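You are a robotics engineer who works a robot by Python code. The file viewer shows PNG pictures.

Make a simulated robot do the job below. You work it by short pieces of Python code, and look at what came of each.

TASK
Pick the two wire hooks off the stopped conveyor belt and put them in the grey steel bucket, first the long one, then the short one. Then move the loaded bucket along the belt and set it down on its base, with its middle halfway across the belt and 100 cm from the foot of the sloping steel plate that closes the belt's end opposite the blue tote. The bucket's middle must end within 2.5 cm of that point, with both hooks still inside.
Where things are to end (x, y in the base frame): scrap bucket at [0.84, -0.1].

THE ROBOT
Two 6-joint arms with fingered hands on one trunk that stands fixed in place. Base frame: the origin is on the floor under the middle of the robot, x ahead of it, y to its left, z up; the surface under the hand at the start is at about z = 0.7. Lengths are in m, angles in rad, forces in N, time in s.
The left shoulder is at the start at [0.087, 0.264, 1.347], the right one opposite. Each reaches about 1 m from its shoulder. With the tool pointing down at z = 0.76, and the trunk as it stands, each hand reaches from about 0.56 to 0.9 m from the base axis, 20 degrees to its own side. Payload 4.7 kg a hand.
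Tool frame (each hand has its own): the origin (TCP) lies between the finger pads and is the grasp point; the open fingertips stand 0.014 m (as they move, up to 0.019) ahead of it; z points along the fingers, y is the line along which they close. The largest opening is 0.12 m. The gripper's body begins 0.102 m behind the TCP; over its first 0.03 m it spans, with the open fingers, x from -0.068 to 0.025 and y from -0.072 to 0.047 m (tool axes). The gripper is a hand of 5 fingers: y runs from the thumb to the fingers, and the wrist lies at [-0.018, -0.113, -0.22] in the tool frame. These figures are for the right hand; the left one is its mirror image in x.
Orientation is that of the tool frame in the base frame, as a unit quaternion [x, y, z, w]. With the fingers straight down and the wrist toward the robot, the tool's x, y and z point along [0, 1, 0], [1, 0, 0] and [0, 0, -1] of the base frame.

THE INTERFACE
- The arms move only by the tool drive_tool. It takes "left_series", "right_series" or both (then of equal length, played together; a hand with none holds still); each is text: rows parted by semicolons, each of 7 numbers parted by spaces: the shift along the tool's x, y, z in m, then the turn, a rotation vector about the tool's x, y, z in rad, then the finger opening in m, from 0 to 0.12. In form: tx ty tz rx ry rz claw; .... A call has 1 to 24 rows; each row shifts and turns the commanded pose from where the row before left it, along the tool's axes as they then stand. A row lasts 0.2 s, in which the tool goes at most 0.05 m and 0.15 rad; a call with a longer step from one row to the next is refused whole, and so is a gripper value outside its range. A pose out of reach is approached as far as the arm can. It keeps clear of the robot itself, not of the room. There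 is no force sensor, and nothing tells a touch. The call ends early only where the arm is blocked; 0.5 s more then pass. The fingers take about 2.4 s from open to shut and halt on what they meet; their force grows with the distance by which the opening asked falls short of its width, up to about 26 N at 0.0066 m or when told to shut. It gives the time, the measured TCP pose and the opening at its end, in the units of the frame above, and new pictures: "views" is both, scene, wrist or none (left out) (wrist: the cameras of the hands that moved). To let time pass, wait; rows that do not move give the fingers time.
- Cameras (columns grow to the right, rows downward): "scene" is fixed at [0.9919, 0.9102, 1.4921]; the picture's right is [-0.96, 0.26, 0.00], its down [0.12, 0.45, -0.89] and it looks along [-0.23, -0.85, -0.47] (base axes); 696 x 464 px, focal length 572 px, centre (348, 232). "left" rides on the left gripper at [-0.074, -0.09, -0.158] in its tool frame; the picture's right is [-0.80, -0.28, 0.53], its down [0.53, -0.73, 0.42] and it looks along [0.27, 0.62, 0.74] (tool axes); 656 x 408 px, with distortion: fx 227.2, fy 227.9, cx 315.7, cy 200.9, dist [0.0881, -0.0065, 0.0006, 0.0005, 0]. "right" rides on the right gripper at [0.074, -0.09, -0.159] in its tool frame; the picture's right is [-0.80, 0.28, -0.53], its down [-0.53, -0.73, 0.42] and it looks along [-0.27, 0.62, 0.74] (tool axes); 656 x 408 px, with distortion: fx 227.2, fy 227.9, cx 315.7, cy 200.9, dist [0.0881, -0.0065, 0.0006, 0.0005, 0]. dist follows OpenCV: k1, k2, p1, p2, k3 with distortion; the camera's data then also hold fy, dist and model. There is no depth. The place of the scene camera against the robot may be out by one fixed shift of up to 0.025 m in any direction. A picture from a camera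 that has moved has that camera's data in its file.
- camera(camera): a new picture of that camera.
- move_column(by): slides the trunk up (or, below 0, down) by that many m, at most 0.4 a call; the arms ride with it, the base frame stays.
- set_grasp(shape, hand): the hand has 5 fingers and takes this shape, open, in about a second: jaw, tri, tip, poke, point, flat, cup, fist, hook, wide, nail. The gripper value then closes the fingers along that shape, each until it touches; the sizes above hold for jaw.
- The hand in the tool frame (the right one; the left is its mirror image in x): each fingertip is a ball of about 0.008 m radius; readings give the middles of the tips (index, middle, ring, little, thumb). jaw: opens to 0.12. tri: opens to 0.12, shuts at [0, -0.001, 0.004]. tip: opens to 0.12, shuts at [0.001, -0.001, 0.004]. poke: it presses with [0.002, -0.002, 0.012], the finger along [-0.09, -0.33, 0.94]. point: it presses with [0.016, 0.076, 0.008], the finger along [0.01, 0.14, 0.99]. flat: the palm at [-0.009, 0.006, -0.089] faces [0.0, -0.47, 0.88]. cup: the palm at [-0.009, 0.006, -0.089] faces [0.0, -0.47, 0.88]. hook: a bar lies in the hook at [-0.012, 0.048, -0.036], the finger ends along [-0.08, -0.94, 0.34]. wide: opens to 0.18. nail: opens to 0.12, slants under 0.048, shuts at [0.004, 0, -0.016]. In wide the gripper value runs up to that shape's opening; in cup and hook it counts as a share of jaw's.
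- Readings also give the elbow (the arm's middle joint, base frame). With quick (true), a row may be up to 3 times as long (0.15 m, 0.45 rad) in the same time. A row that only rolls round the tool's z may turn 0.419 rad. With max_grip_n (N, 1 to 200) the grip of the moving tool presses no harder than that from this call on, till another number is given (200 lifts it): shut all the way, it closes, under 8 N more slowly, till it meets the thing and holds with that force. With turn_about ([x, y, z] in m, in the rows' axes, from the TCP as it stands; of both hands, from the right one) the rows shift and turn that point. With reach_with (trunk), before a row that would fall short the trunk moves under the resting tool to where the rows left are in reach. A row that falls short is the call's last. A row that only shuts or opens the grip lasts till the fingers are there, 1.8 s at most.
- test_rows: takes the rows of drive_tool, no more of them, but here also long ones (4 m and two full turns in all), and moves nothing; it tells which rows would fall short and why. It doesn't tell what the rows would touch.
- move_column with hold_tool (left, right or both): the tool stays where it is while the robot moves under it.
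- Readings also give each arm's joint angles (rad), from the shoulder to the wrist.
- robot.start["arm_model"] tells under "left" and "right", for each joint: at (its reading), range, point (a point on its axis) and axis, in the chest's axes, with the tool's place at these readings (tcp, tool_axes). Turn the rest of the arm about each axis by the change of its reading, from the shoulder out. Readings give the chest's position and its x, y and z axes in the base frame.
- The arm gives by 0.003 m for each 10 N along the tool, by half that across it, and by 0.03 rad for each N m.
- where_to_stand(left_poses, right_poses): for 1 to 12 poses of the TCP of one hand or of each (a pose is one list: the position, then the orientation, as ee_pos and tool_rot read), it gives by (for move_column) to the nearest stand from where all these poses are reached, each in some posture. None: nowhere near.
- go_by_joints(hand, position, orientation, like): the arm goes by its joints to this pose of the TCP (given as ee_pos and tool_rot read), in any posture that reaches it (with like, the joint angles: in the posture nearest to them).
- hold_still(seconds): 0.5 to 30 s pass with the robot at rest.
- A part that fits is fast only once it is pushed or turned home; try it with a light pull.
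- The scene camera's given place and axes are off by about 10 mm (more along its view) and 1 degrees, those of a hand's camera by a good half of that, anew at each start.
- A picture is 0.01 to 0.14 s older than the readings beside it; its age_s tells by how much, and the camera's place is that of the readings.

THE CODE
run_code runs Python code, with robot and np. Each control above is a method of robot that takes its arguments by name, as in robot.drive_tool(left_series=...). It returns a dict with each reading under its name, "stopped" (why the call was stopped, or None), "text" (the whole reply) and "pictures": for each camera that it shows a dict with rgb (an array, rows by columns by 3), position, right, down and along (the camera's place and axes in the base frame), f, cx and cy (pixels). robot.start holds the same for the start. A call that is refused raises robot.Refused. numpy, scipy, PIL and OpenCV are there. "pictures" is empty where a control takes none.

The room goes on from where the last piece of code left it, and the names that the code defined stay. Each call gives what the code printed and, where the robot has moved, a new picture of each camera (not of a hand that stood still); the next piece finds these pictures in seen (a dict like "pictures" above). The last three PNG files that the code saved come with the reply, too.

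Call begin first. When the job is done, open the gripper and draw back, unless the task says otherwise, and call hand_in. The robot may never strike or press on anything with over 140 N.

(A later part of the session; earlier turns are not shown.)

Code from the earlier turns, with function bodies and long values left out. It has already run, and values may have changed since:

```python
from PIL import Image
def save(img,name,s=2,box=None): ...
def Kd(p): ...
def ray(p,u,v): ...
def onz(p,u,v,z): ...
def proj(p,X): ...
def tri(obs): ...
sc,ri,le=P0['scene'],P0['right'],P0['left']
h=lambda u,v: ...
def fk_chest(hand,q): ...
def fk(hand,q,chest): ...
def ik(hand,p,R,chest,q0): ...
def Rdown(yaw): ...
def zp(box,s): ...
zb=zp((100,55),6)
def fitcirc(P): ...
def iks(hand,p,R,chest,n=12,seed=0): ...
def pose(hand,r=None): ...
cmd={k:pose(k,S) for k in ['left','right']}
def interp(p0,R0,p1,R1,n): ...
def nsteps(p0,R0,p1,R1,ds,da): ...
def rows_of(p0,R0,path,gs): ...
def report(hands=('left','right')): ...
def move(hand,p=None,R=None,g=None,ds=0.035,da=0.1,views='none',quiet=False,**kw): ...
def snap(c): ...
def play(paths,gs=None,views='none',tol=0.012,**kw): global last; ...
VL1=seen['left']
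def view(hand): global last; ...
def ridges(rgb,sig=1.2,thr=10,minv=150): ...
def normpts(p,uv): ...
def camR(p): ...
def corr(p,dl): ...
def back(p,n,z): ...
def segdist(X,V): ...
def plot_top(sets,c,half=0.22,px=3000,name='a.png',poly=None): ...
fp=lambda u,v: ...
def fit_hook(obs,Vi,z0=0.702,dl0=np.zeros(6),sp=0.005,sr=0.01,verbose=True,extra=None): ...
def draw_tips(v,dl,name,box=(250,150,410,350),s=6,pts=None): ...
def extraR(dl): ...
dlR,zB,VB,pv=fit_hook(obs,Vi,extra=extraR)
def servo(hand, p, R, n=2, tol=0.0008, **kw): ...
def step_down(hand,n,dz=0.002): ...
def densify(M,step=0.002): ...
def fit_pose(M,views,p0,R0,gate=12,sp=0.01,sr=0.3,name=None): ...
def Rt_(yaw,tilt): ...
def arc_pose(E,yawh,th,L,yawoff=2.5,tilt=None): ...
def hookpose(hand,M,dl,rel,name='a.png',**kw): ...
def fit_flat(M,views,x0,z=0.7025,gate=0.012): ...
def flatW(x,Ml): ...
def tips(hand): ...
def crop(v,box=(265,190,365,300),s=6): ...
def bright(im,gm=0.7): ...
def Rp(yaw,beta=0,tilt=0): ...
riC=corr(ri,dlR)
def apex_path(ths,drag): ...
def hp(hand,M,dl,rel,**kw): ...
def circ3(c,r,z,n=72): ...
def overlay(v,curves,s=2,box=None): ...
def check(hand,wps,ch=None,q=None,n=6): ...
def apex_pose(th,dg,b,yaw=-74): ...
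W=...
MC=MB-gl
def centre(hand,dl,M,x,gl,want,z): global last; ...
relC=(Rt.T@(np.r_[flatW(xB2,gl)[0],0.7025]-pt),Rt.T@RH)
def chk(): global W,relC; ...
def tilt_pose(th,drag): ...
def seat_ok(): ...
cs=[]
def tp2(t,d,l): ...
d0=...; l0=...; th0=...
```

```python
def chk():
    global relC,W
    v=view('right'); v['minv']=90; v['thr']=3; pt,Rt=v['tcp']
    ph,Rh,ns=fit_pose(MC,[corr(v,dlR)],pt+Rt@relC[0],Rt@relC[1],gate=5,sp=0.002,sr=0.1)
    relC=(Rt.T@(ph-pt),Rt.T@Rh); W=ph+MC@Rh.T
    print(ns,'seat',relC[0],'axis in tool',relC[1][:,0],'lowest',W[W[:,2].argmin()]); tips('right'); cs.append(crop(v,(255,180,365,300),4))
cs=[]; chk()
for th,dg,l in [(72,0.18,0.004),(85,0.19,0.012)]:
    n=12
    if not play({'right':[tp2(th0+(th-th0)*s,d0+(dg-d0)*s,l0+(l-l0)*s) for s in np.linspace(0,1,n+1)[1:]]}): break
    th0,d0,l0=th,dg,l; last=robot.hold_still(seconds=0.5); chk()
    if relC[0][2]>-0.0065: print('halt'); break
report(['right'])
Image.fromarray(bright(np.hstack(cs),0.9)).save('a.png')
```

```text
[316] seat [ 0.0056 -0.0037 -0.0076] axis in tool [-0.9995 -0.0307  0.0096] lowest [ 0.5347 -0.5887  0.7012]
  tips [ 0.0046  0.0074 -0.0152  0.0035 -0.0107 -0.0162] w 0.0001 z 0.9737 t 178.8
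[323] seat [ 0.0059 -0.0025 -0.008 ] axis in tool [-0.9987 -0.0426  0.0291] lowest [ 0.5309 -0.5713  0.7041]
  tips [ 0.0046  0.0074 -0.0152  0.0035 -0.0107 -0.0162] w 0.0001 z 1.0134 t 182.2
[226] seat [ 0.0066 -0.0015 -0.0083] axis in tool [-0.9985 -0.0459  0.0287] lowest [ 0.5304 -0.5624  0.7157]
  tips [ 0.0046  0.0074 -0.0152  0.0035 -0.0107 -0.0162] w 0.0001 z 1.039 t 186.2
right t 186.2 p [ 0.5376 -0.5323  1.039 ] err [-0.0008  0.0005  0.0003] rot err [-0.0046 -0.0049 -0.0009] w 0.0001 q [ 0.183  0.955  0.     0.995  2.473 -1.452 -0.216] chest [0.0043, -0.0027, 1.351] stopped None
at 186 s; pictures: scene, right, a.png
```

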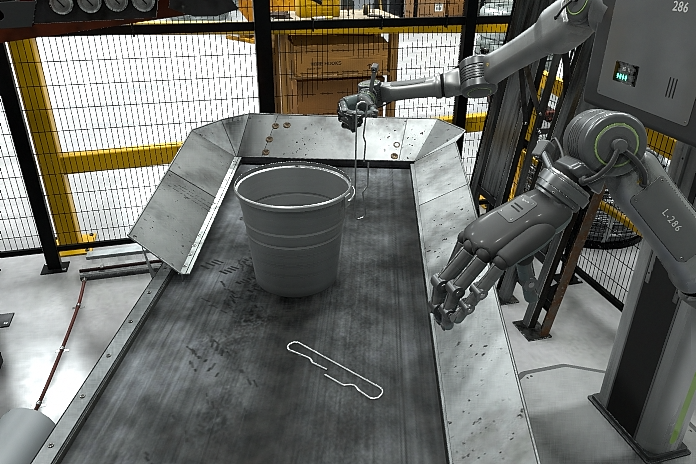

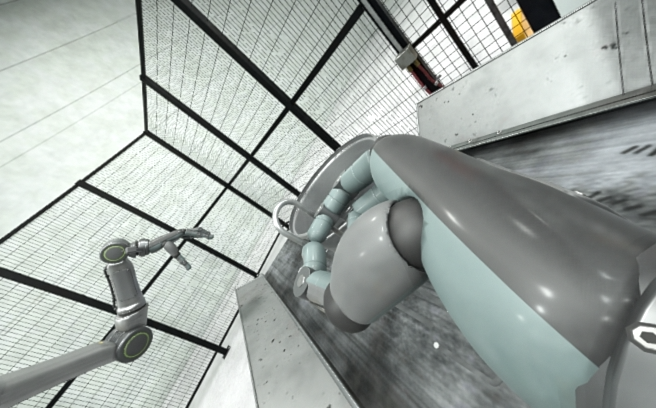

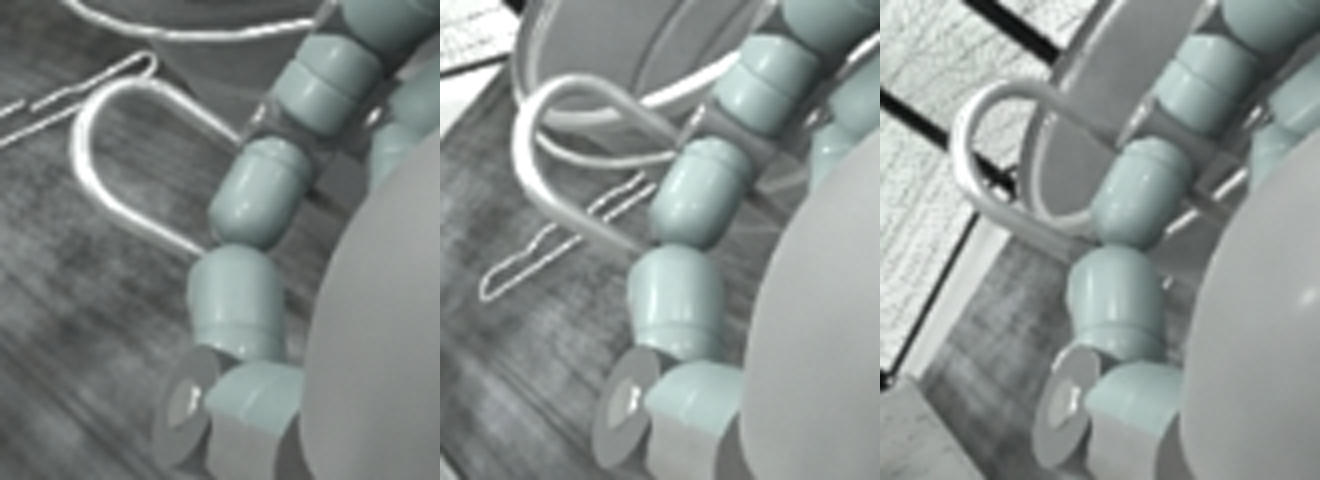

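```python
cs=[]; last=robot.hold_still(seconds=6); chk()
CB=np.array([0.779,-0.3185])
foot_t=relC[0]+relC[1]@MC[12]; foot_t2=relC[0]+relC[1]@np.array([0.331,0.0105,0]); print(foot_t,foot_t2)
def at_foot(F,yaw,tilt):
    R=Rt_(yaw,tilt); return np.array(F)-R@foot_t2,R
for yf in [-70,-55]:
    a=np.radians(yf+90); ud=np.array([np.cos(a),np.sin(a)])
    Fi=CB-ud*0.03; Ff=CB-ud*0.085
    wps=[((0.58,-0.48,1.1),Rt_(0,86)),((0.6,-0.46,1.32),Rt_(-10,86)),at_foot([*Fi,0.99],yf,86),at_foot([*Fi,0.72],yf,86),at_foot([*Ff,0.71],yf,70),at_foot([*Ff,0.71],yf,52)]
    check('right',wps)
```

```text
[268] seat [ 0.0067 -0.0012 -0.0081] axis in tool [-0.9984 -0.0535  0.0193] lowest [ 0.5285 -0.5656  0.716 ]
  tips [ 0.0046  0.0074 -0.0152  0.0035 -0.0107 -0.0162] w 0.0001 z 1.0389 t 192.2
[-0.3244 -0.0144 -0.002 ] [-0.3243 -0.0084 -0.0024]
[ 0.58 -0.48  1.1 ] [ 0.14  0.97  0.    1.31  2.48 -1.1  -0.03] err 0.0000 dq 0.07 elbow [ 0.15 -0.62  1.12]
[ 0.6  -0.46  1.32] [ 0.11  1.39  0.    1.72  2.68 -0.6   0.28] err 0.0000 dq 0.10 elbow [ 0.13 -0.68  1.28]
[ 0.7772 -0.3281  1.3134] [ 0.61  0.35  0.    2.06 -0.24 -1.27  1.97] err 0.0000 dq 1.05 elbow [ 0.35 -0.39  1.05]
[ 0.7772 -0.3281  1.0434] [ 0.26  0.15  0.    1.69 -0.62 -0.58  2.25] err 0.0000 dq 0.12 elbow [ 0.22 -0.32  0.95]
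[ 0.8084 -0.3168  1.0139] [ 0.37  0.14  0.    1.64 -0.44 -0.82  1.93] err 0.0000 dq 0.07 elbow [ 0.26 -0.32  0.97]
[ 0.8914 -0.2865  0.9641] [ 0.64  0.12  0.    1.23 -0.45 -0.95  1.82] err 0.0000 dq 0.09 elbow [ 0.36 -0.29  1.03]
[ 0.58 -0.48  1.1 ] [ 0.14  0.97  0.    1.31  2.48 -1.1  -0.03] err 0.0000 dq 0.07 elbow [ 0.15 -0.62  1.12]
[ 0.6  -0.46  1.32] [ 0.11  1.39  0.    1.72  2.68 -0.6   0.28] err 0.0000 dq 0.10 elbow [ 0.13 -0.68  1.28]
[ 0.7797 -0.3282  1.3134] [ 0.57  0.55  0.    2.02  0.15 -1.08  1.96] err 0.0000 dq 0.74 elbow [ 0.33 -0.46  1.07]
[ 0.7797 -0.3282  1.0434] [ 0.26  0.3   0.    1.65 -0.05 -0.4   1.87] err 0.0000 dq 0.12 elbow [ 0.22 -0.38  0.97]
[ 0.8069 -0.3092  1.0139] [ 0.35  0.27  0.    1.62  0.   -0.69  1.63] err 0.0000 dq 0.05 elbow [ 0.26 -0.37  0.98]
[ 0.8793 -0.2585  0.9641] [ 0.59  0.16  0.    1.3  -0.14 -0.86  1.5 ] err 0.0000 dq 0.07 elbow [ 0.34 -0.31  1.02]
at 192 s; pictures: scene
```

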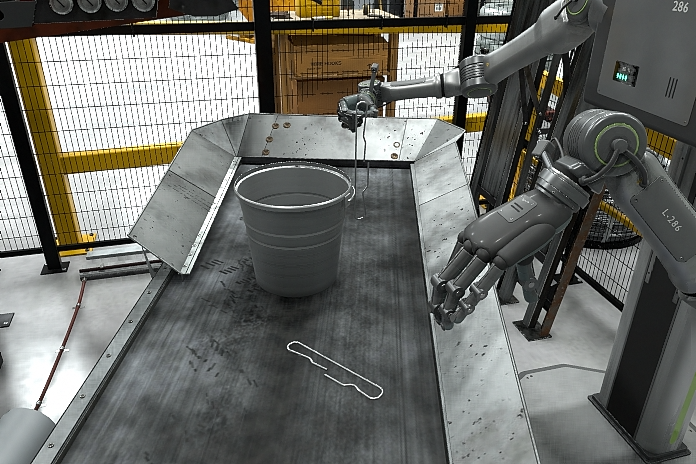

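```python
fl=[zb(*p) for p in [(385,645),(450,617),(540,605),(640,622),(740,675),(790,725),(818,780)]]
for z in [0.70,0.71,0.72,0.73]:
    P=np.array([onz(riC,*p,z) for p in fl]); print(z,np.linalg.norm(P[:,:2]-CB,axis=1),fitcirc(P))
cs=[]
def smooth(hand,wps,ds=0.02,da=0.06):
    p0,R0=cmd[hand]; path=[]
    for p,R in wps:
        p=np.array(p,float); n=nsteps(p0,R0,p,R,ds,da); path+=interp(p0,R0,p,R,n); p0,R0=p,R
    return play({hand:path})
wps=[((0.58,-0.48,1.1),Rt_(2,86)),((0.6,-0.46,1.33),Rt_(2,86))]
ok=smooth('right',wps); last=robot.hold_still(seconds=0.5); chk(); report(['right'])
check('right',[at_foot([0.77,-0.33,1.0],0,86),at_foot([0.77,-0.33,0.85],0,86),at_foot([0.76,-0.33,0.8],-55,84)],n=10)
Image.fromarray(bright(np.hstack(cs),0.9)).save('a.png')
```

```text
0.7 [0.1063 0.1068 0.1076 0.1071 0.1062 0.1067 0.1064] (array([ 0.7802, -0.3179]), np.float64(0.1057523765147457), np.float64(0.00033401838342227396))
0.71 [0.1021 0.1013 0.1009 0.1    0.0997 0.1012 0.1025] (array([ 0.775 , -0.3197]), np.float64(0.10411238883416711), np.float64(0.0003288384900529864))
0.72 [0.0982 0.096  0.0943 0.0928 0.0933 0.096  0.0988] (array([ 0.7698, -0.3215]), np.float64(0.10247240115359468), np.float64(0.0003236585966836518))
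0.73 [0.0946 0.0909 0.0878 0.0857 0.0869 0.091  0.0954] (array([ 0.7646, -0.3233]), np.float64(0.1008324134730239), np.float64(0.000318478703314355))
[293] seat [ 0.0063 -0.0013 -0.0084] axis in tool [-0.9984 -0.0568  0.0012] lowest [ 0.5839 -0.4884  1.0067]
  tips [ 0.0049  0.006  -0.0162  0.0035 -0.0107 -0.0162] w 0.0001 z 1.33 t 197.3
right t 197.3 p [ 0.5985 -0.4551  1.33  ] err [-0.0015  0.0049  0.    ] rot err [-0.0052  0.0002  0.0021] w 0.0001 q [ 0.272  1.306  0.     1.569  2.608 -0.925  0.325] chest [0.0045, -0.0026, 1.351] stopped None
[ 0.7784 -0.305   1.3234] [ 0.76  0.76  0.    1.32  1.84 -1.02  0.66] err 0.0000 dq 0.13 elbow [ 0.37 -0.52  1.17]
[ 0.7784 -0.305   1.1734] [ 0.63  0.64  0.    1.18  1.92 -1.02  0.33] err 0.0000 dq 0.04 elbow [ 0.35 -0.49  1.11]
[ 0.7945 -0.3161  1.1223] [ 0.35  0.33  0.    1.78  0.01 -0.66  1.84] err 0.0000 dq 0.26 elbow [ 0.26 -0.39  0.99]
at 197 s; pictures: scene, right, a.png
```

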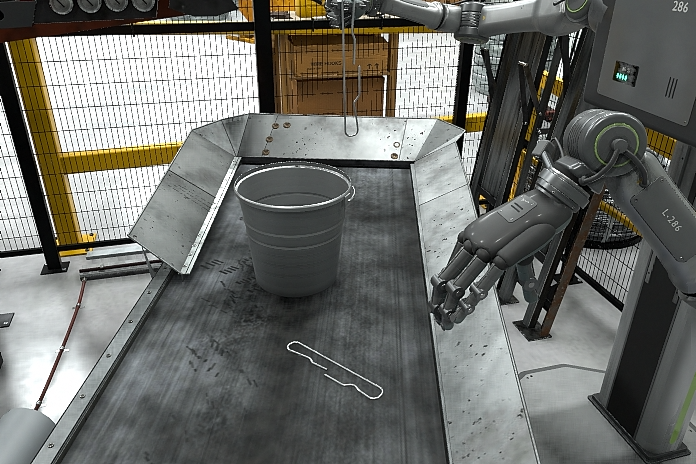

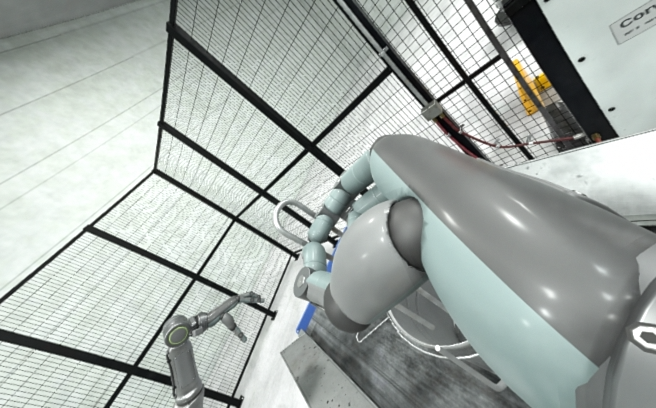

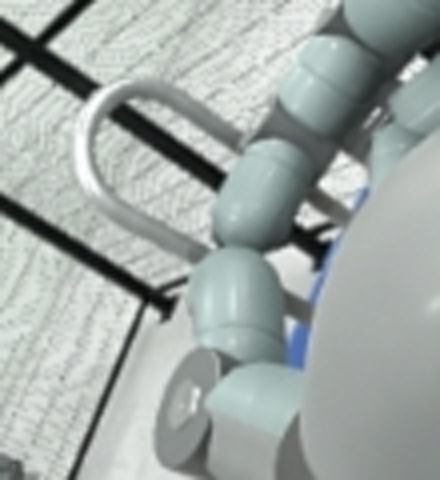

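```python
cs=[]
ok=smooth('right',[at_foot([0.775,-0.325,1.005],0,86)]); last=robot.hold_still(seconds=0.5); chk()
s1=snap('scene')
if ok and abs(W[W[:,2].argmin()][:2]-CB).max()<0.04:
    ok=smooth('right',[at_foot([0.775,-0.325,0.85],0,86)]); chk()
report(['right'])
Image.fromarray(bright(np.hstack(cs),0.9)).save('a.png')
```

```text
[299] seat [ 0.0056 -0.0032 -0.008 ] axis in tool [-0.9985 -0.0522 -0.0161] lowest [ 0.7659 -0.3361  1.0046]
  tips [ 0.0049  0.006  -0.0162  0.0035 -0.0107 -0.0162] w 0.0001 z 1.3283 t 201.7
[253] seat [ 0.0057 -0.0041 -0.0074] axis in tool [-0.9984 -0.0555 -0.0123] lowest [ 0.7631 -0.3334  0.8496]
  tips [ 0.0049  0.006  -0.0162  0.0035 -0.0107 -0.0162] w 0.0001 z 1.1733 t 203.8
right t 203.8 p [ 0.781  -0.2975  1.1733] err [-0.0024  0.0025 -0.0001] rot err [-0.0012 -0.001   0.001 ] w 0.0001 q [ 0.621  0.635  0.     1.218  1.897 -1.004  0.354] chest [0.0065, -0.0003, 1.3512] stopped None
at 204 s; pictures: scene, right, a.png
```

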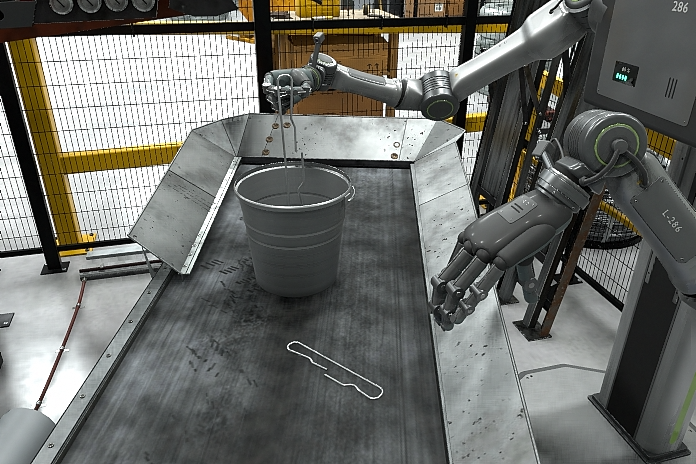

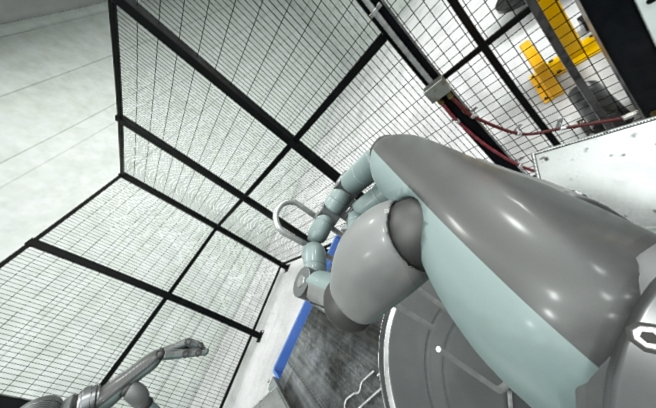

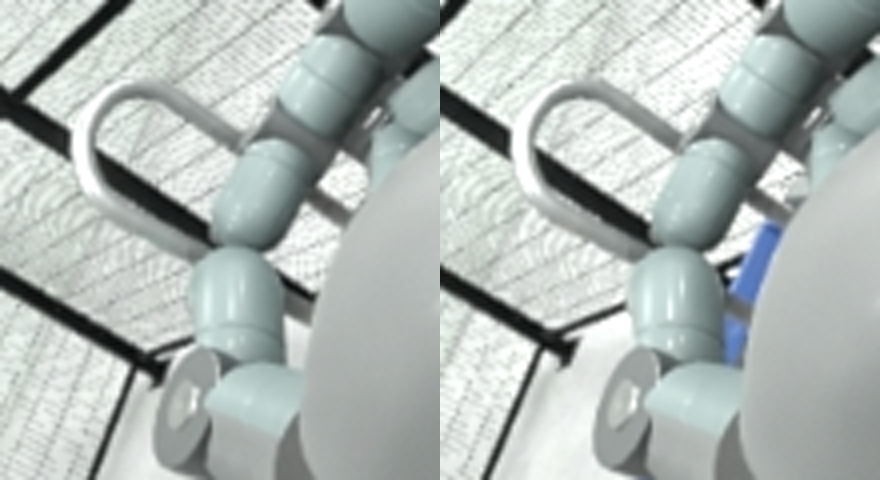

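```python
cs=[]
foot_t2=relC[0]+relC[1]@np.array([0.331,0.0105,0]); print(foot_t2)
foot_t2=np.array([-0.3245,-0.0095,-0.008])
yf=-60; a=np.radians(yf+90); ud=np.array([np.cos(a),np.sin(a)]); Ff=CB-ud*0.035
def foot_path(A,B,n):
    return [at_foot(np.array(A[0])+(np.array(B[0])-A[0])*s,A[1]+(B[1]-A[1])*s,A[2]+(B[2]-A[2])*s) for s in np.linspace(0,1,n+1)[1:]]
p,R=cmd['right']; F0=p+R@foot_t2
pth=foot_path((F0,0,86),([*CB,0.82],yf,84),22)+foot_path(([*CB,0.82],yf,84),([*Ff,0.716],yf,75),10)
ok=play({'right':pth}); last=robot.hold_still(seconds=0.5); chk(); report(['right'])
v=view('right'); vv=corr(v,dlR)
Image.fromarray(overlay(vv,[circ3(CB,0.137,0.957,144),circ3(CB,0.104,0.703),densify(W,0.006)],2)).save('a.png')
save(bright(snap('scene')['rgb']),'b.png',5,(210,90,430,260))
```

```text
[-0.3253 -0.0125 -0.0146]
[272] seat [ 0.0065 -0.0044 -0.0067] axis in tool [-0.9985 -0.0466 -0.0295] lowest [ 0.7372 -0.3337  0.7178]
  tips [ 0.005   0.0046 -0.0162  0.0027 -0.0068 -0.0172] w 0.0001 z 1.027 t 211.8
right t 211.8 p [ 0.8314 -0.2957  1.027 ] err [-0.0015  0.0027 -0.0004] rot err [-0.002  -0.0038  0.0021] w 0.0001 q [ 0.387  0.201  0.     1.587 -0.213 -0.639  1.822] chest [0.0044, 0.0006, 1.3511] stopped None
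at 212 s; pictures: scene, right, a.png, b.png
```

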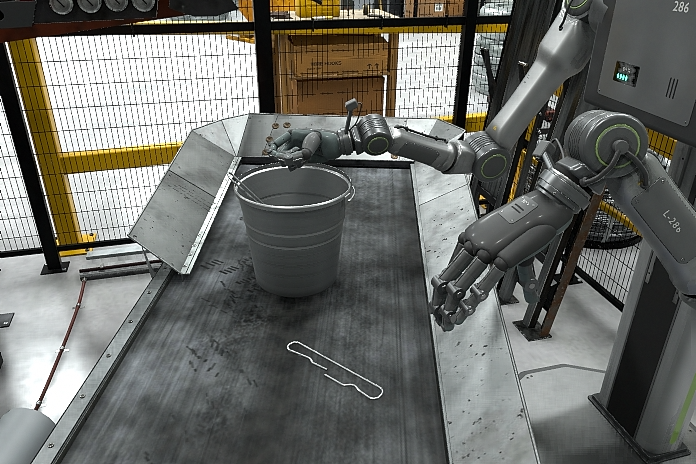

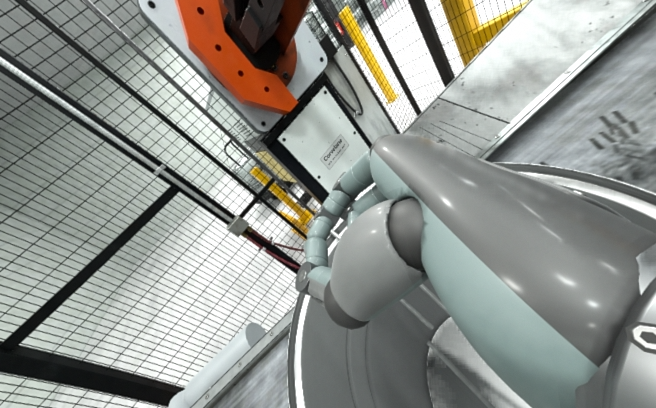

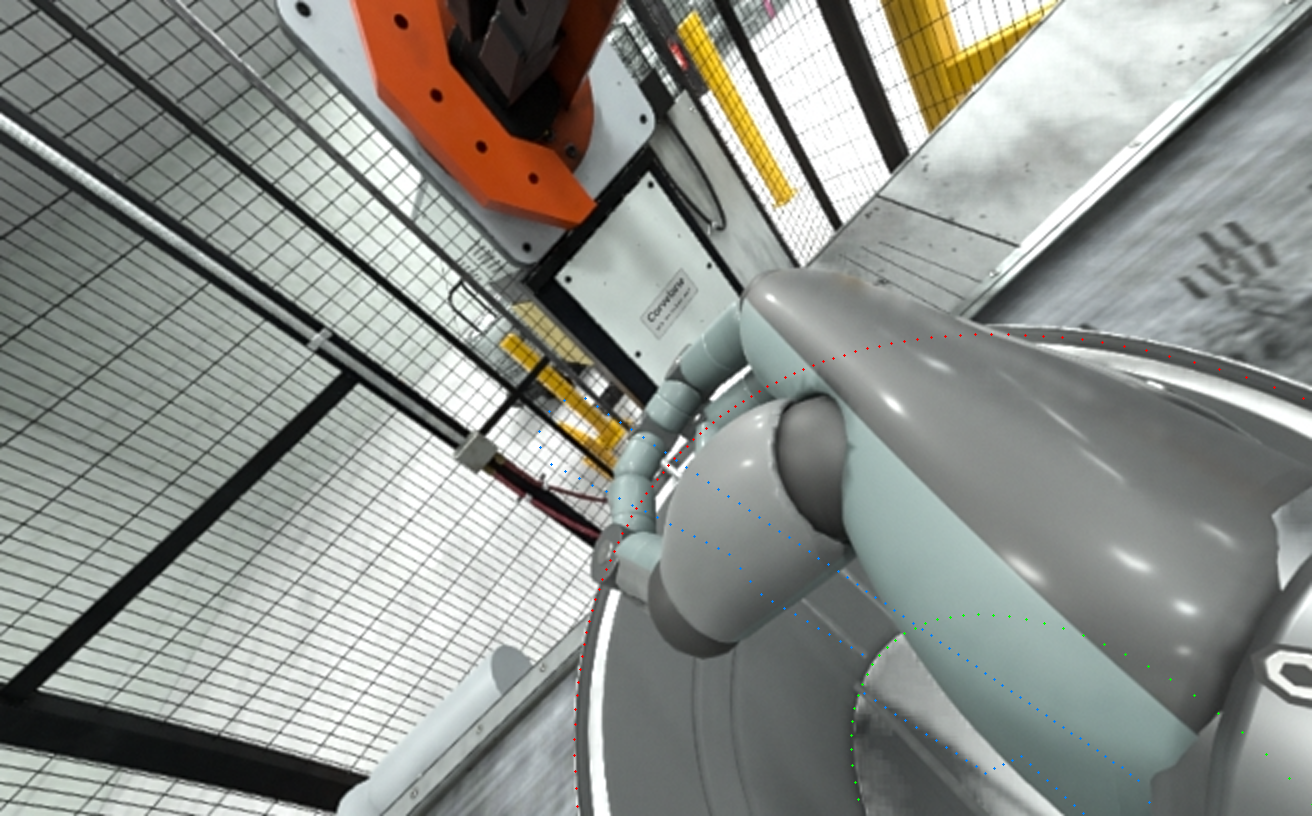

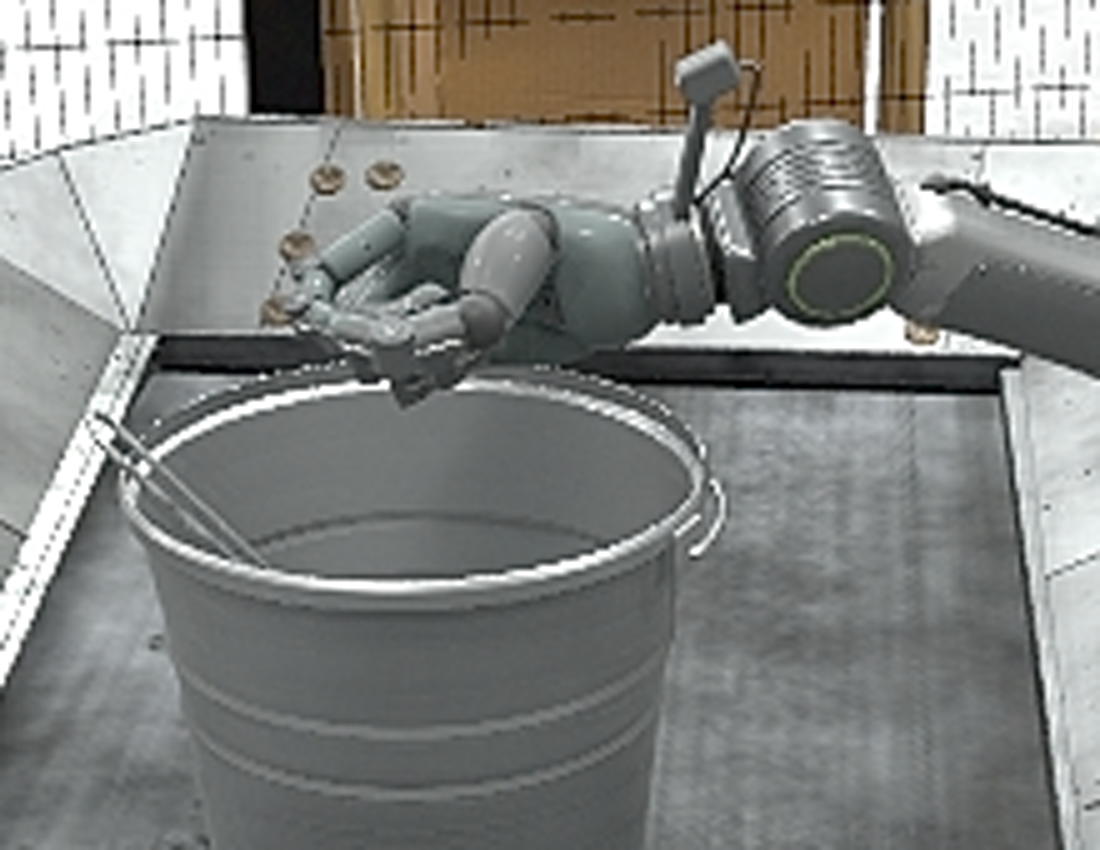

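```python
smooth('right',[(cmd['right'][0]+[-0.03,0,0.10],cmd['right'][1])],ds=0.03)
check('right',[((0.74,-0.30,1.15),Rt_(-40,30)),((0.72,-0.30,1.12),Rdown(0))])
smooth('right',[((0.74,-0.30,1.15),Rt_(-40,30)),((0.72,-0.30,1.12),Rdown(0))],ds=0.03,da=0.11); report(['right'])
last=robot.hold_still(seconds=0.5); VBk=corr(view('right'),dlR)
save(VBk['rgb'],'a.png',2)
# side plate top edge: intersect the planes of the edge as seen by scene and left cameras
def plane(v,a,b):
    o,r1=ray(v,*a);_,r2=ray(v,*b); n=np.cross(r1,r2); n/=np.linalg.norm(n); return n,n@o
n1,d1=plane(sc,h(1080,926),h(915,285))
for px in [(321,367),(500,388),(655,404)]:
    o,r=ray(VL1,*px); print('top edge',o+r*(d1-n1@o)/(n1@r))
n1,d1=plane(sc,h(895,926),h(840,500))
for px in [(340,294),(500,283),(655,273)]:
    o,r=ray(VL1,*px); print('lip',o+r*(d1-n1@o)/(n1@r))
```

```text
[ 0.74 -0.3   1.15] [ 0.69  0.45  0.    1.91  0.28 -1.78  1.14] err 0.0000 dq 0.15 elbow [ 0.38 -0.41  1.08]
[ 0.72 -0.3   1.12] [ 0.75  0.42  0.    1.8   0.38 -1.87  0.29] err 0.0000 dq 0.14 elbow [ 0.4 -0.4  1.1]
right t 216.8 p [ 0.7175 -0.2972  1.119 ] err [-0.0025  0.0028 -0.001 ] rot err [-0.0057 -0.0028  0.0028] w 0.0001 q [ 0.749  0.417  0.     1.836  0.372 -1.89   0.293] chest [0.0063, 0.0011, 1.3493] stopped None
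top edge [0.5955 0.55   0.7523]
top edge [0.5095 0.3064 0.7627]
top edge [0.4805 0.2016 0.7895]
lip [0.7116 0.4977 0.6807]
lip [0.6167 0.2152 0.6654]
lip [0.5681 0.0651 0.6679]
at 217 s; pictures: scene, right, a.png
```

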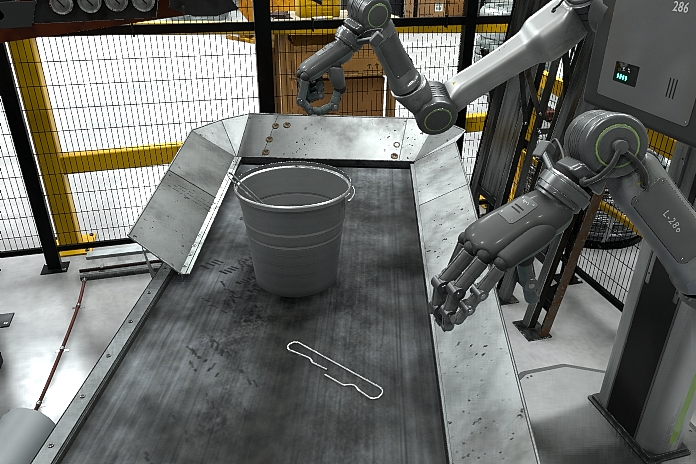

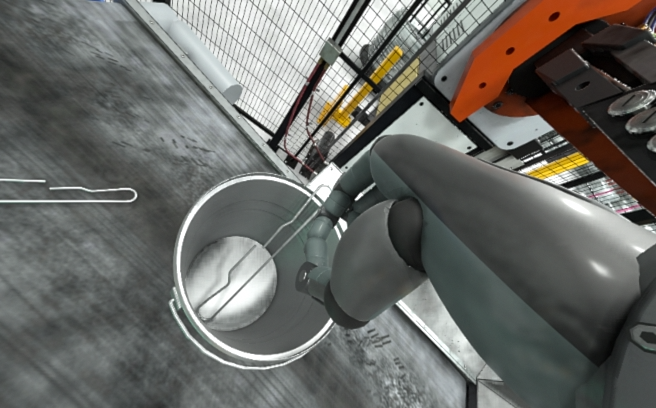

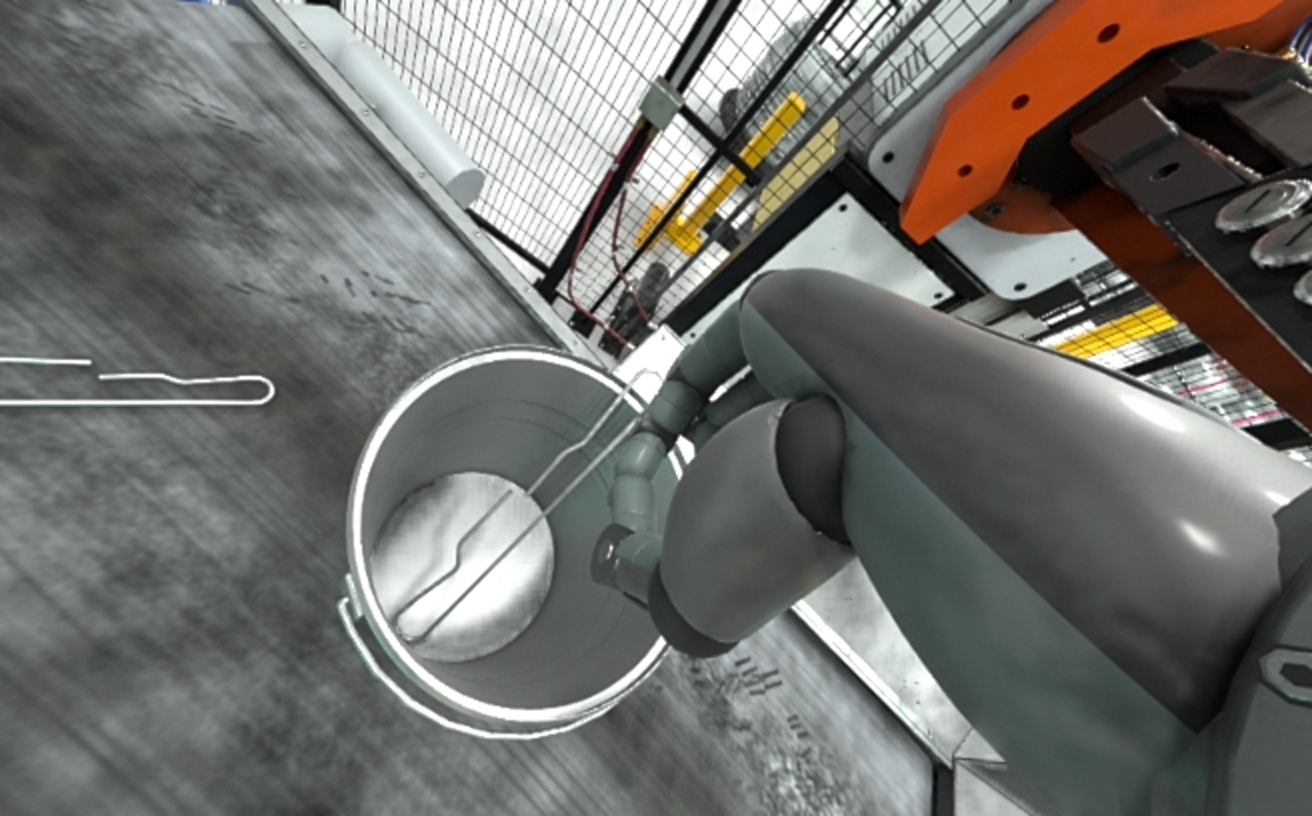

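```python
check('right',[((0.74,-0.05,1.08),Rp(20,10))])
ok=move('right',(0.74,-0.05,1.08),Rp(20,10),g=0.014,max_grip_n=5)
last=robot.move_column(by=-0.11); print(last['stopped'],last['chest position'],last['right_ee_pos'],last['left_ee_pos'])
for k in cmd: cmd[k]=pose(k)
check('right',[((0.76,0.03,0.9),Rdown(36)),((0.76,0.045,0.69),Rdown(36)),((0.76,0.045,0.745),Rt_(36,20))])
VS=[]
for p,yaw in [((0.78,0.0,0.9),36),((0.76,0.04,0.80),36)]:
    if not move('right',p,Rdown(yaw)): break
    last=robot.hold_still(seconds=0.5); VS.append(corr(view('right'),dlR))
sets=[]
for vv in VS+[VBk]:
    uv=ridges(vv['rgb']); X,t=back(vv,normpts(vv,uv),0.7025); m=(t>0)&(np.abs(X[:,0]-0.78)<0.12)&(np.abs(X[:,1]-0.04)<0.14); sets.append(X[m])
plot_top(sets,(0.78,0.04),half=0.15,px=4000)
```

```text
[ 0.74 -0.05  1.08] [ 0.74 -0.1   0.    1.73  0.06 -1.61 -0.05] err 0.0000 dq 0.09 elbow [ 0.38 -0.18  1.05]
right t 219.7 p [ 0.7373 -0.0474  1.0792] err [-0.0027  0.0026 -0.0008] rot err [-0.0094  0.0018 -0.0018] w 0.0141 q [ 0.742 -0.124  0.     1.742  0.028 -1.625 -0.063] chest [0.006, 0.0006, 1.3501] stopped None
None [0.0043, 0.0026, 1.2385] [0.7376, -0.0462, 0.9688] [0.6409, 0.363, 0.9404]
[0.76 0.03 0.9 ] [ 0.86 -0.15  0.    1.3   0.17 -1.5  -0.25] err 0.0000 dq 0.08 elbow [ 0.4  -0.15  0.98]
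[0.76  0.045 0.69 ] [ 0.77 -0.18  0.    0.82  0.17 -0.94 -0.37] err 0.0000 dq 0.13 elbow [ 0.37 -0.14  0.95]
[0.76  0.045 0.745] [ 0.85 -0.07  0.    0.77  0.6  -1.09 -0.37] err 0.0000 dq 0.08 elbow [ 0.41 -0.18  0.98]
right t 223.8 p [0.7838 0.0006 0.8986] err [ 0.0038  0.0006 -0.0014] rot err [ 0.0063 -0.0009  0.0018] w 0.0141 q [ 0.887 -0.086  0.     1.267  0.243 -1.471 -0.265] chest [0.0053, 0.0022, 1.2393] stopped None
right t 225.6 p [0.7627 0.0378 0.7998] err [ 0.0027 -0.0022 -0.0002] rot err [ 0.0045 -0.      0.0018] w 0.0141 q [ 0.778 -0.187  0.     1.152  0.14  -1.265 -0.312] chest [0.0052, 0.0023, 1.2393] stopped None
at 226 s; pictures: scene, right, left, a.png
```

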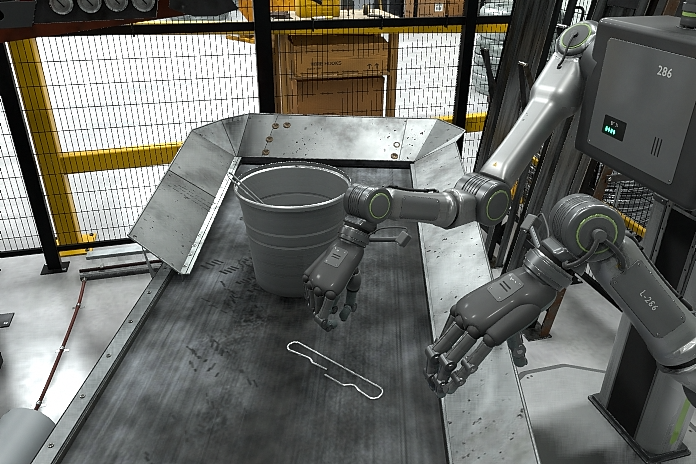

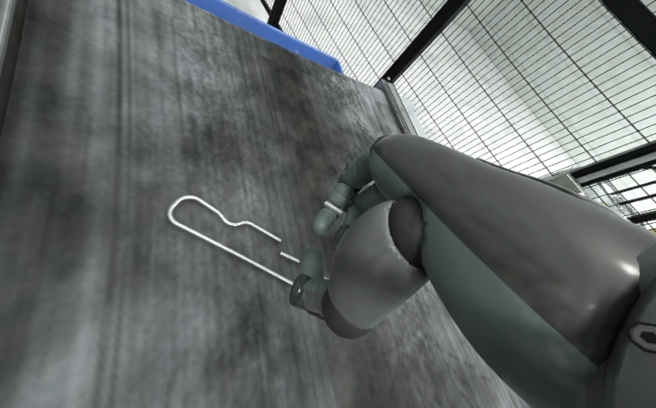

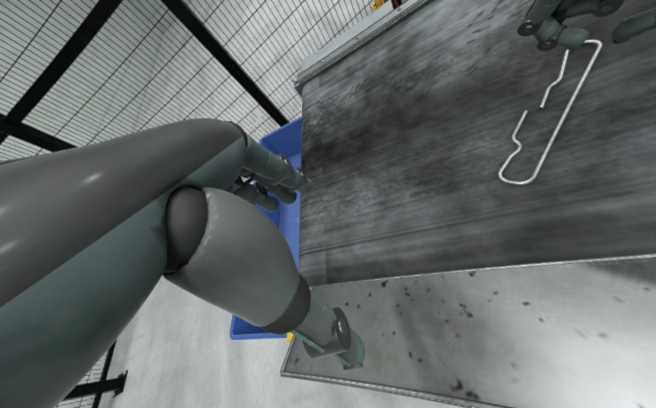

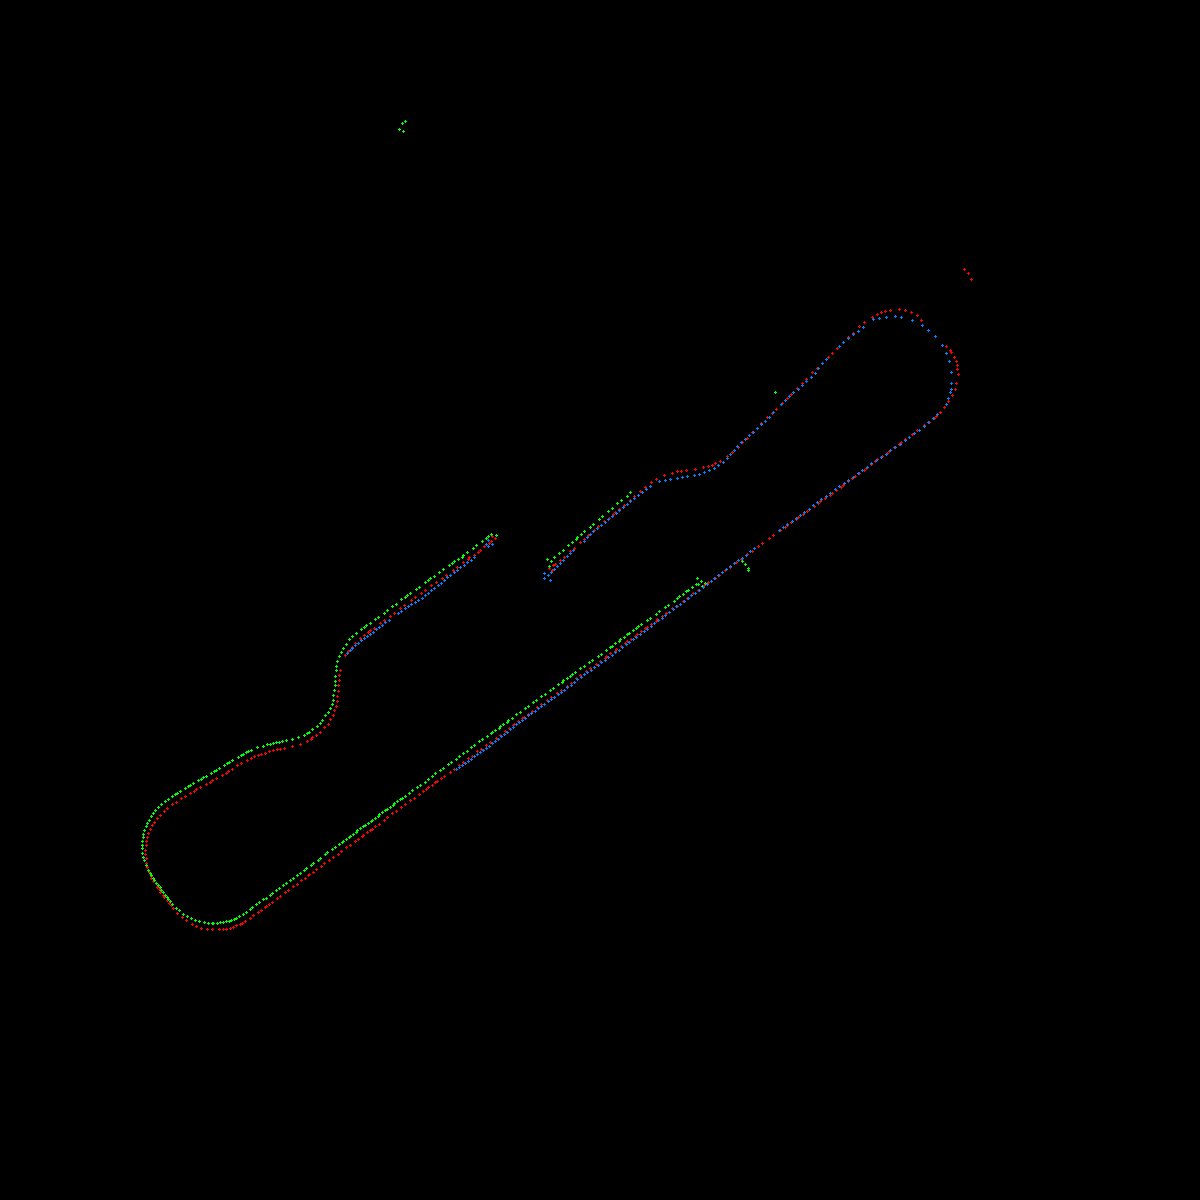

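```python
f2=lambda u,v:np.array([0.78-(v-600)/4000,0.04-(u-600)/4000])
VS0=np.array([f2(*p) for p in [(548,572),(657,479),(700,470),(725,458),(862,324),(897,310),(925,322),(955,356),(957,385),(940,413),(245,920),(215,928),(183,916),(150,872),(146,840),(163,809),(255,754),(305,741),(333,714),(339,665),(352,644),(494,537)]])
aS=VS0[10]; dS=(VS0[9]-aS)/np.linalg.norm(VS0[9]-aS); nS=np.array([-dS[1],dS[0]])
MS=np.c_[(VS0-aS)@dS,(VS0-aS)@nS,np.zeros(len(VS0))]; print(np.degrees(np.arctan2(dS[1],dS[0])),aS); print(MS[:,:2].T)
xS=np.r_[aS,np.arctan2(dS[1],dS[0])]
for vv in VS: xS1,WS=fit_flat(MS,[vv],xS)
# left hand: shape and views for calibration
last=robot.set_grasp(shape='nail',hand='left'); move('left',g=0.03,quiet=True); last=robot.hold_still(seconds=0.5)
print(last['left_fingertips']); VLs=[view('left')]
check('left',[((0.66,0.27,0.92),Rp(-54,10)),((0.68,0.2,0.85),Rp(-54,15)),((0.715,0.13,0.77),Rp(-54,20)),((0.76,0.06,0.96),Rp(-54,0)),((0.76,0.0,1.22),Rp(-54,20)),((0.79,-0.27,1.22),Rp(-54,20)),((0.79,-0.27,0.95),Rp(-54,10))])
save(bright(snap('scene')['rgb']),'b.png',5,(400,250,600,420))
```

```text
-53.88938351034215 [0.7    0.1288]
[[ 0.1125  0.1482  0.1582  0.165   0.2124  0.2216  0.2254  0.2265  0.2226  0.2151  0.     -0.0072 -0.0119 -0.0121 -0.0082 -0.0002  0.0265  0.0385  0.0481
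   0.0566  0.0623  0.1067]
 [ 0.0256  0.0284  0.0238  0.0226  0.0295  0.0271  0.0206  0.0093  0.0032 -0.      0.      0.0028  0.0099  0.0237  0.0307  0.0345  0.0321  0.0273  0.0286
   0.0377  0.04    0.0407]]
flat fit [0.6995 0.1287] -53.79420020771692 387 0.0002996835284426738
flat fit [0.7009 0.1297] -53.91849430518648 319 0.00029520840351635454
[[-0.003, 0.0231, -0.0155], [0.0108, -0.0053, -0.0558], [0.0299, -0.0076, -0.0663], [0.0435, -0.0098, -0.0743], [-0.0025, -0.0246, -0.0152]]
[0.66 0.27 0.92] [ 0.52  0.52  0.    1.76  1.09 -1.52 -0.5 ] err 0.0000 dq 0.16 elbow [0.32 0.46 0.94]
[0.68 0.2  0.85] [ 0.47  0.32  0.    1.66  0.95 -1.39 -0.65] err 0.0000 dq 0.04 elbow [0.3  0.39 0.89]
[0.715 0.13  0.77 ] [ 0.47  0.16  0.    1.4   0.91 -1.17 -0.88] err 0.0000 dq 0.05 elbow [0.3  0.32 0.88]
[0.76 0.06 0.96] [ 0.93  0.07  0.    1.34  0.56 -1.67 -0.49] err 0.0000 dq 0.10 elbow [0.44 0.24 1.01]
[0.76 0.   1.22] [ 1.21  0.16  0.    1.49  0.81 -1.64 -0.19] err 0.0000 dq 0.05 elbow [0.5  0.25 1.12]
[ 0.79 -0.27  1.22] [ 1.57 -0.19  0.    0.75  0.54 -1.19 -0.23] err 0.0000 dq 0.21 elbow [0.47 0.06 1.23]
[ 0.79 -0.27  0.95] [ 1.39 -0.3   0.    0.37  0.47 -0.87 -0.45] err 0.0000 dq 0.19 elbow [0.44 0.04 1.16]
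at 231 s; pictures: scene, left, b.png
```

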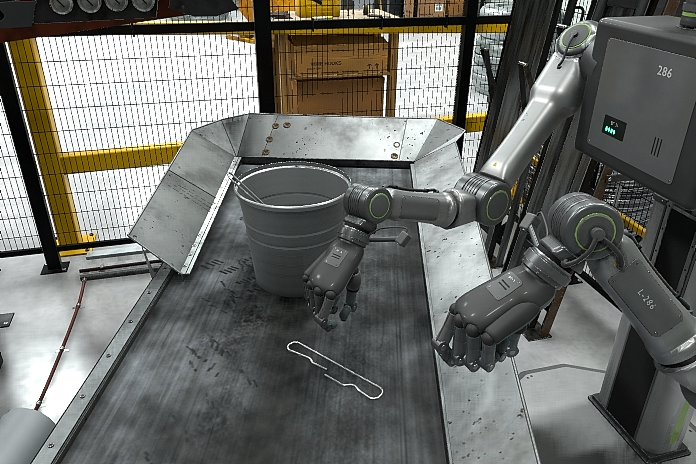

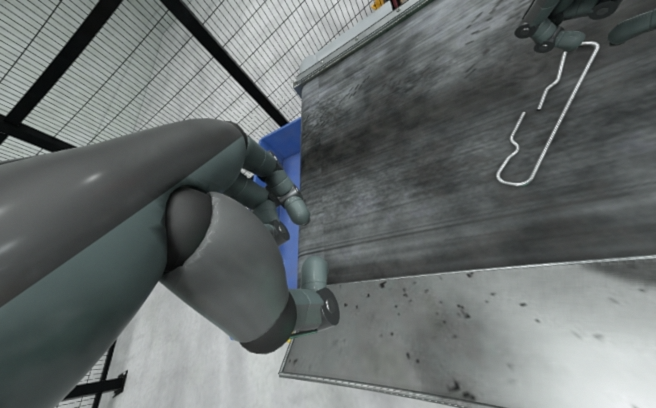

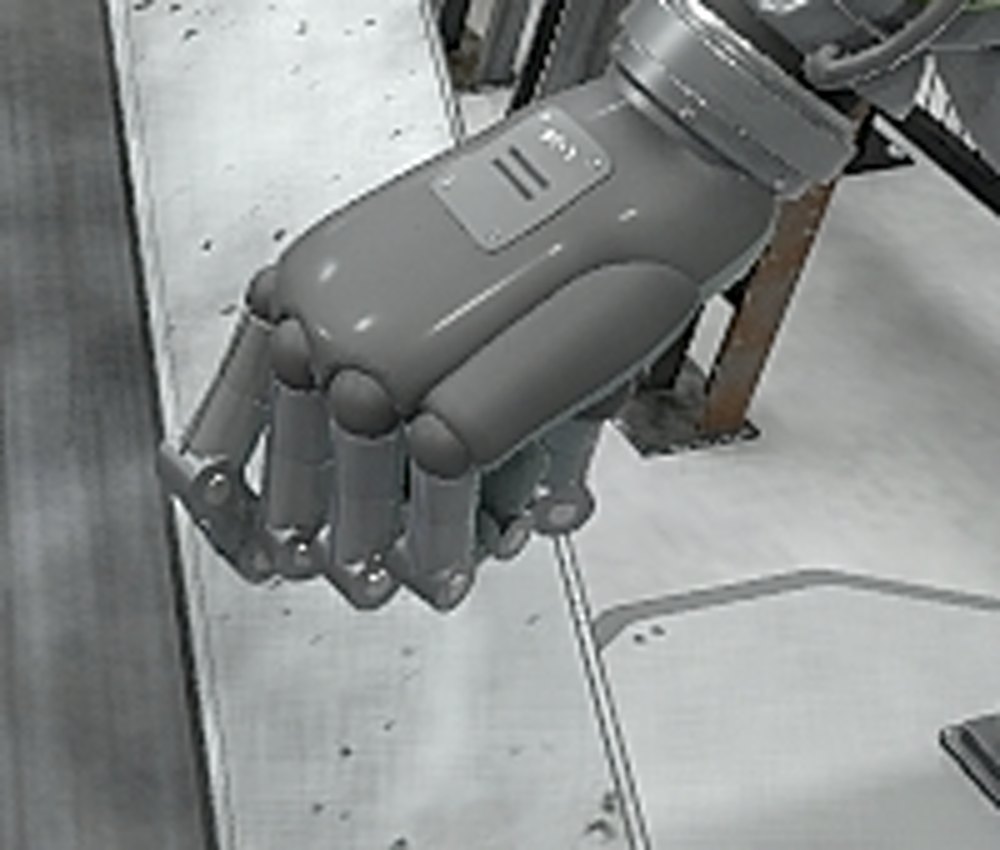

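```python
for p,R in [((0.68,0.27,0.90),Rp(-54,10)),((0.69,0.22,0.83),Rp(-54,20))]:
    if not move('left',p,R,da=0.11): break
    last=robot.hold_still(seconds=0.5); VLs.append(view('left'))
vL=VLs[-1]
draw_tips(vL,np.zeros(6),'b.png',box=(240,150,400,350),s=6)
xS=(xS1+np.r_[0.6995,0.1287,np.radians(-53.8)])/2; WS=np.c_[flatW(xS,MS),np.full(len(MS),0.7025)]
Image.fromarray(overlay(vL,[densify(WS,0.005)],2)).save('a.png')
```

```text
left t 233.4 p [0.6801 0.2666 0.8983] err [ 0.0001 -0.0034 -0.0017] rot err [0.0016 0.0004 0.0006] w 0.0301 q [ 0.532  0.499  0.     1.682  1.07  -1.491 -0.567] chest [0.0057, 0.002, 1.2393] stopped None
left t 235.2 p [0.6893 0.2165 0.829 ] err [-0.0007 -0.0035 -0.001 ] rot err [ 0.0014  0.0034 -0.0031] w 0.0301 q [ 0.431  0.367  0.     1.59   1.08  -1.264 -0.756] chest [0.0052, 0.002, 1.2393] stopped None
at 236 s; pictures: scene, left, b.png, a.png
```

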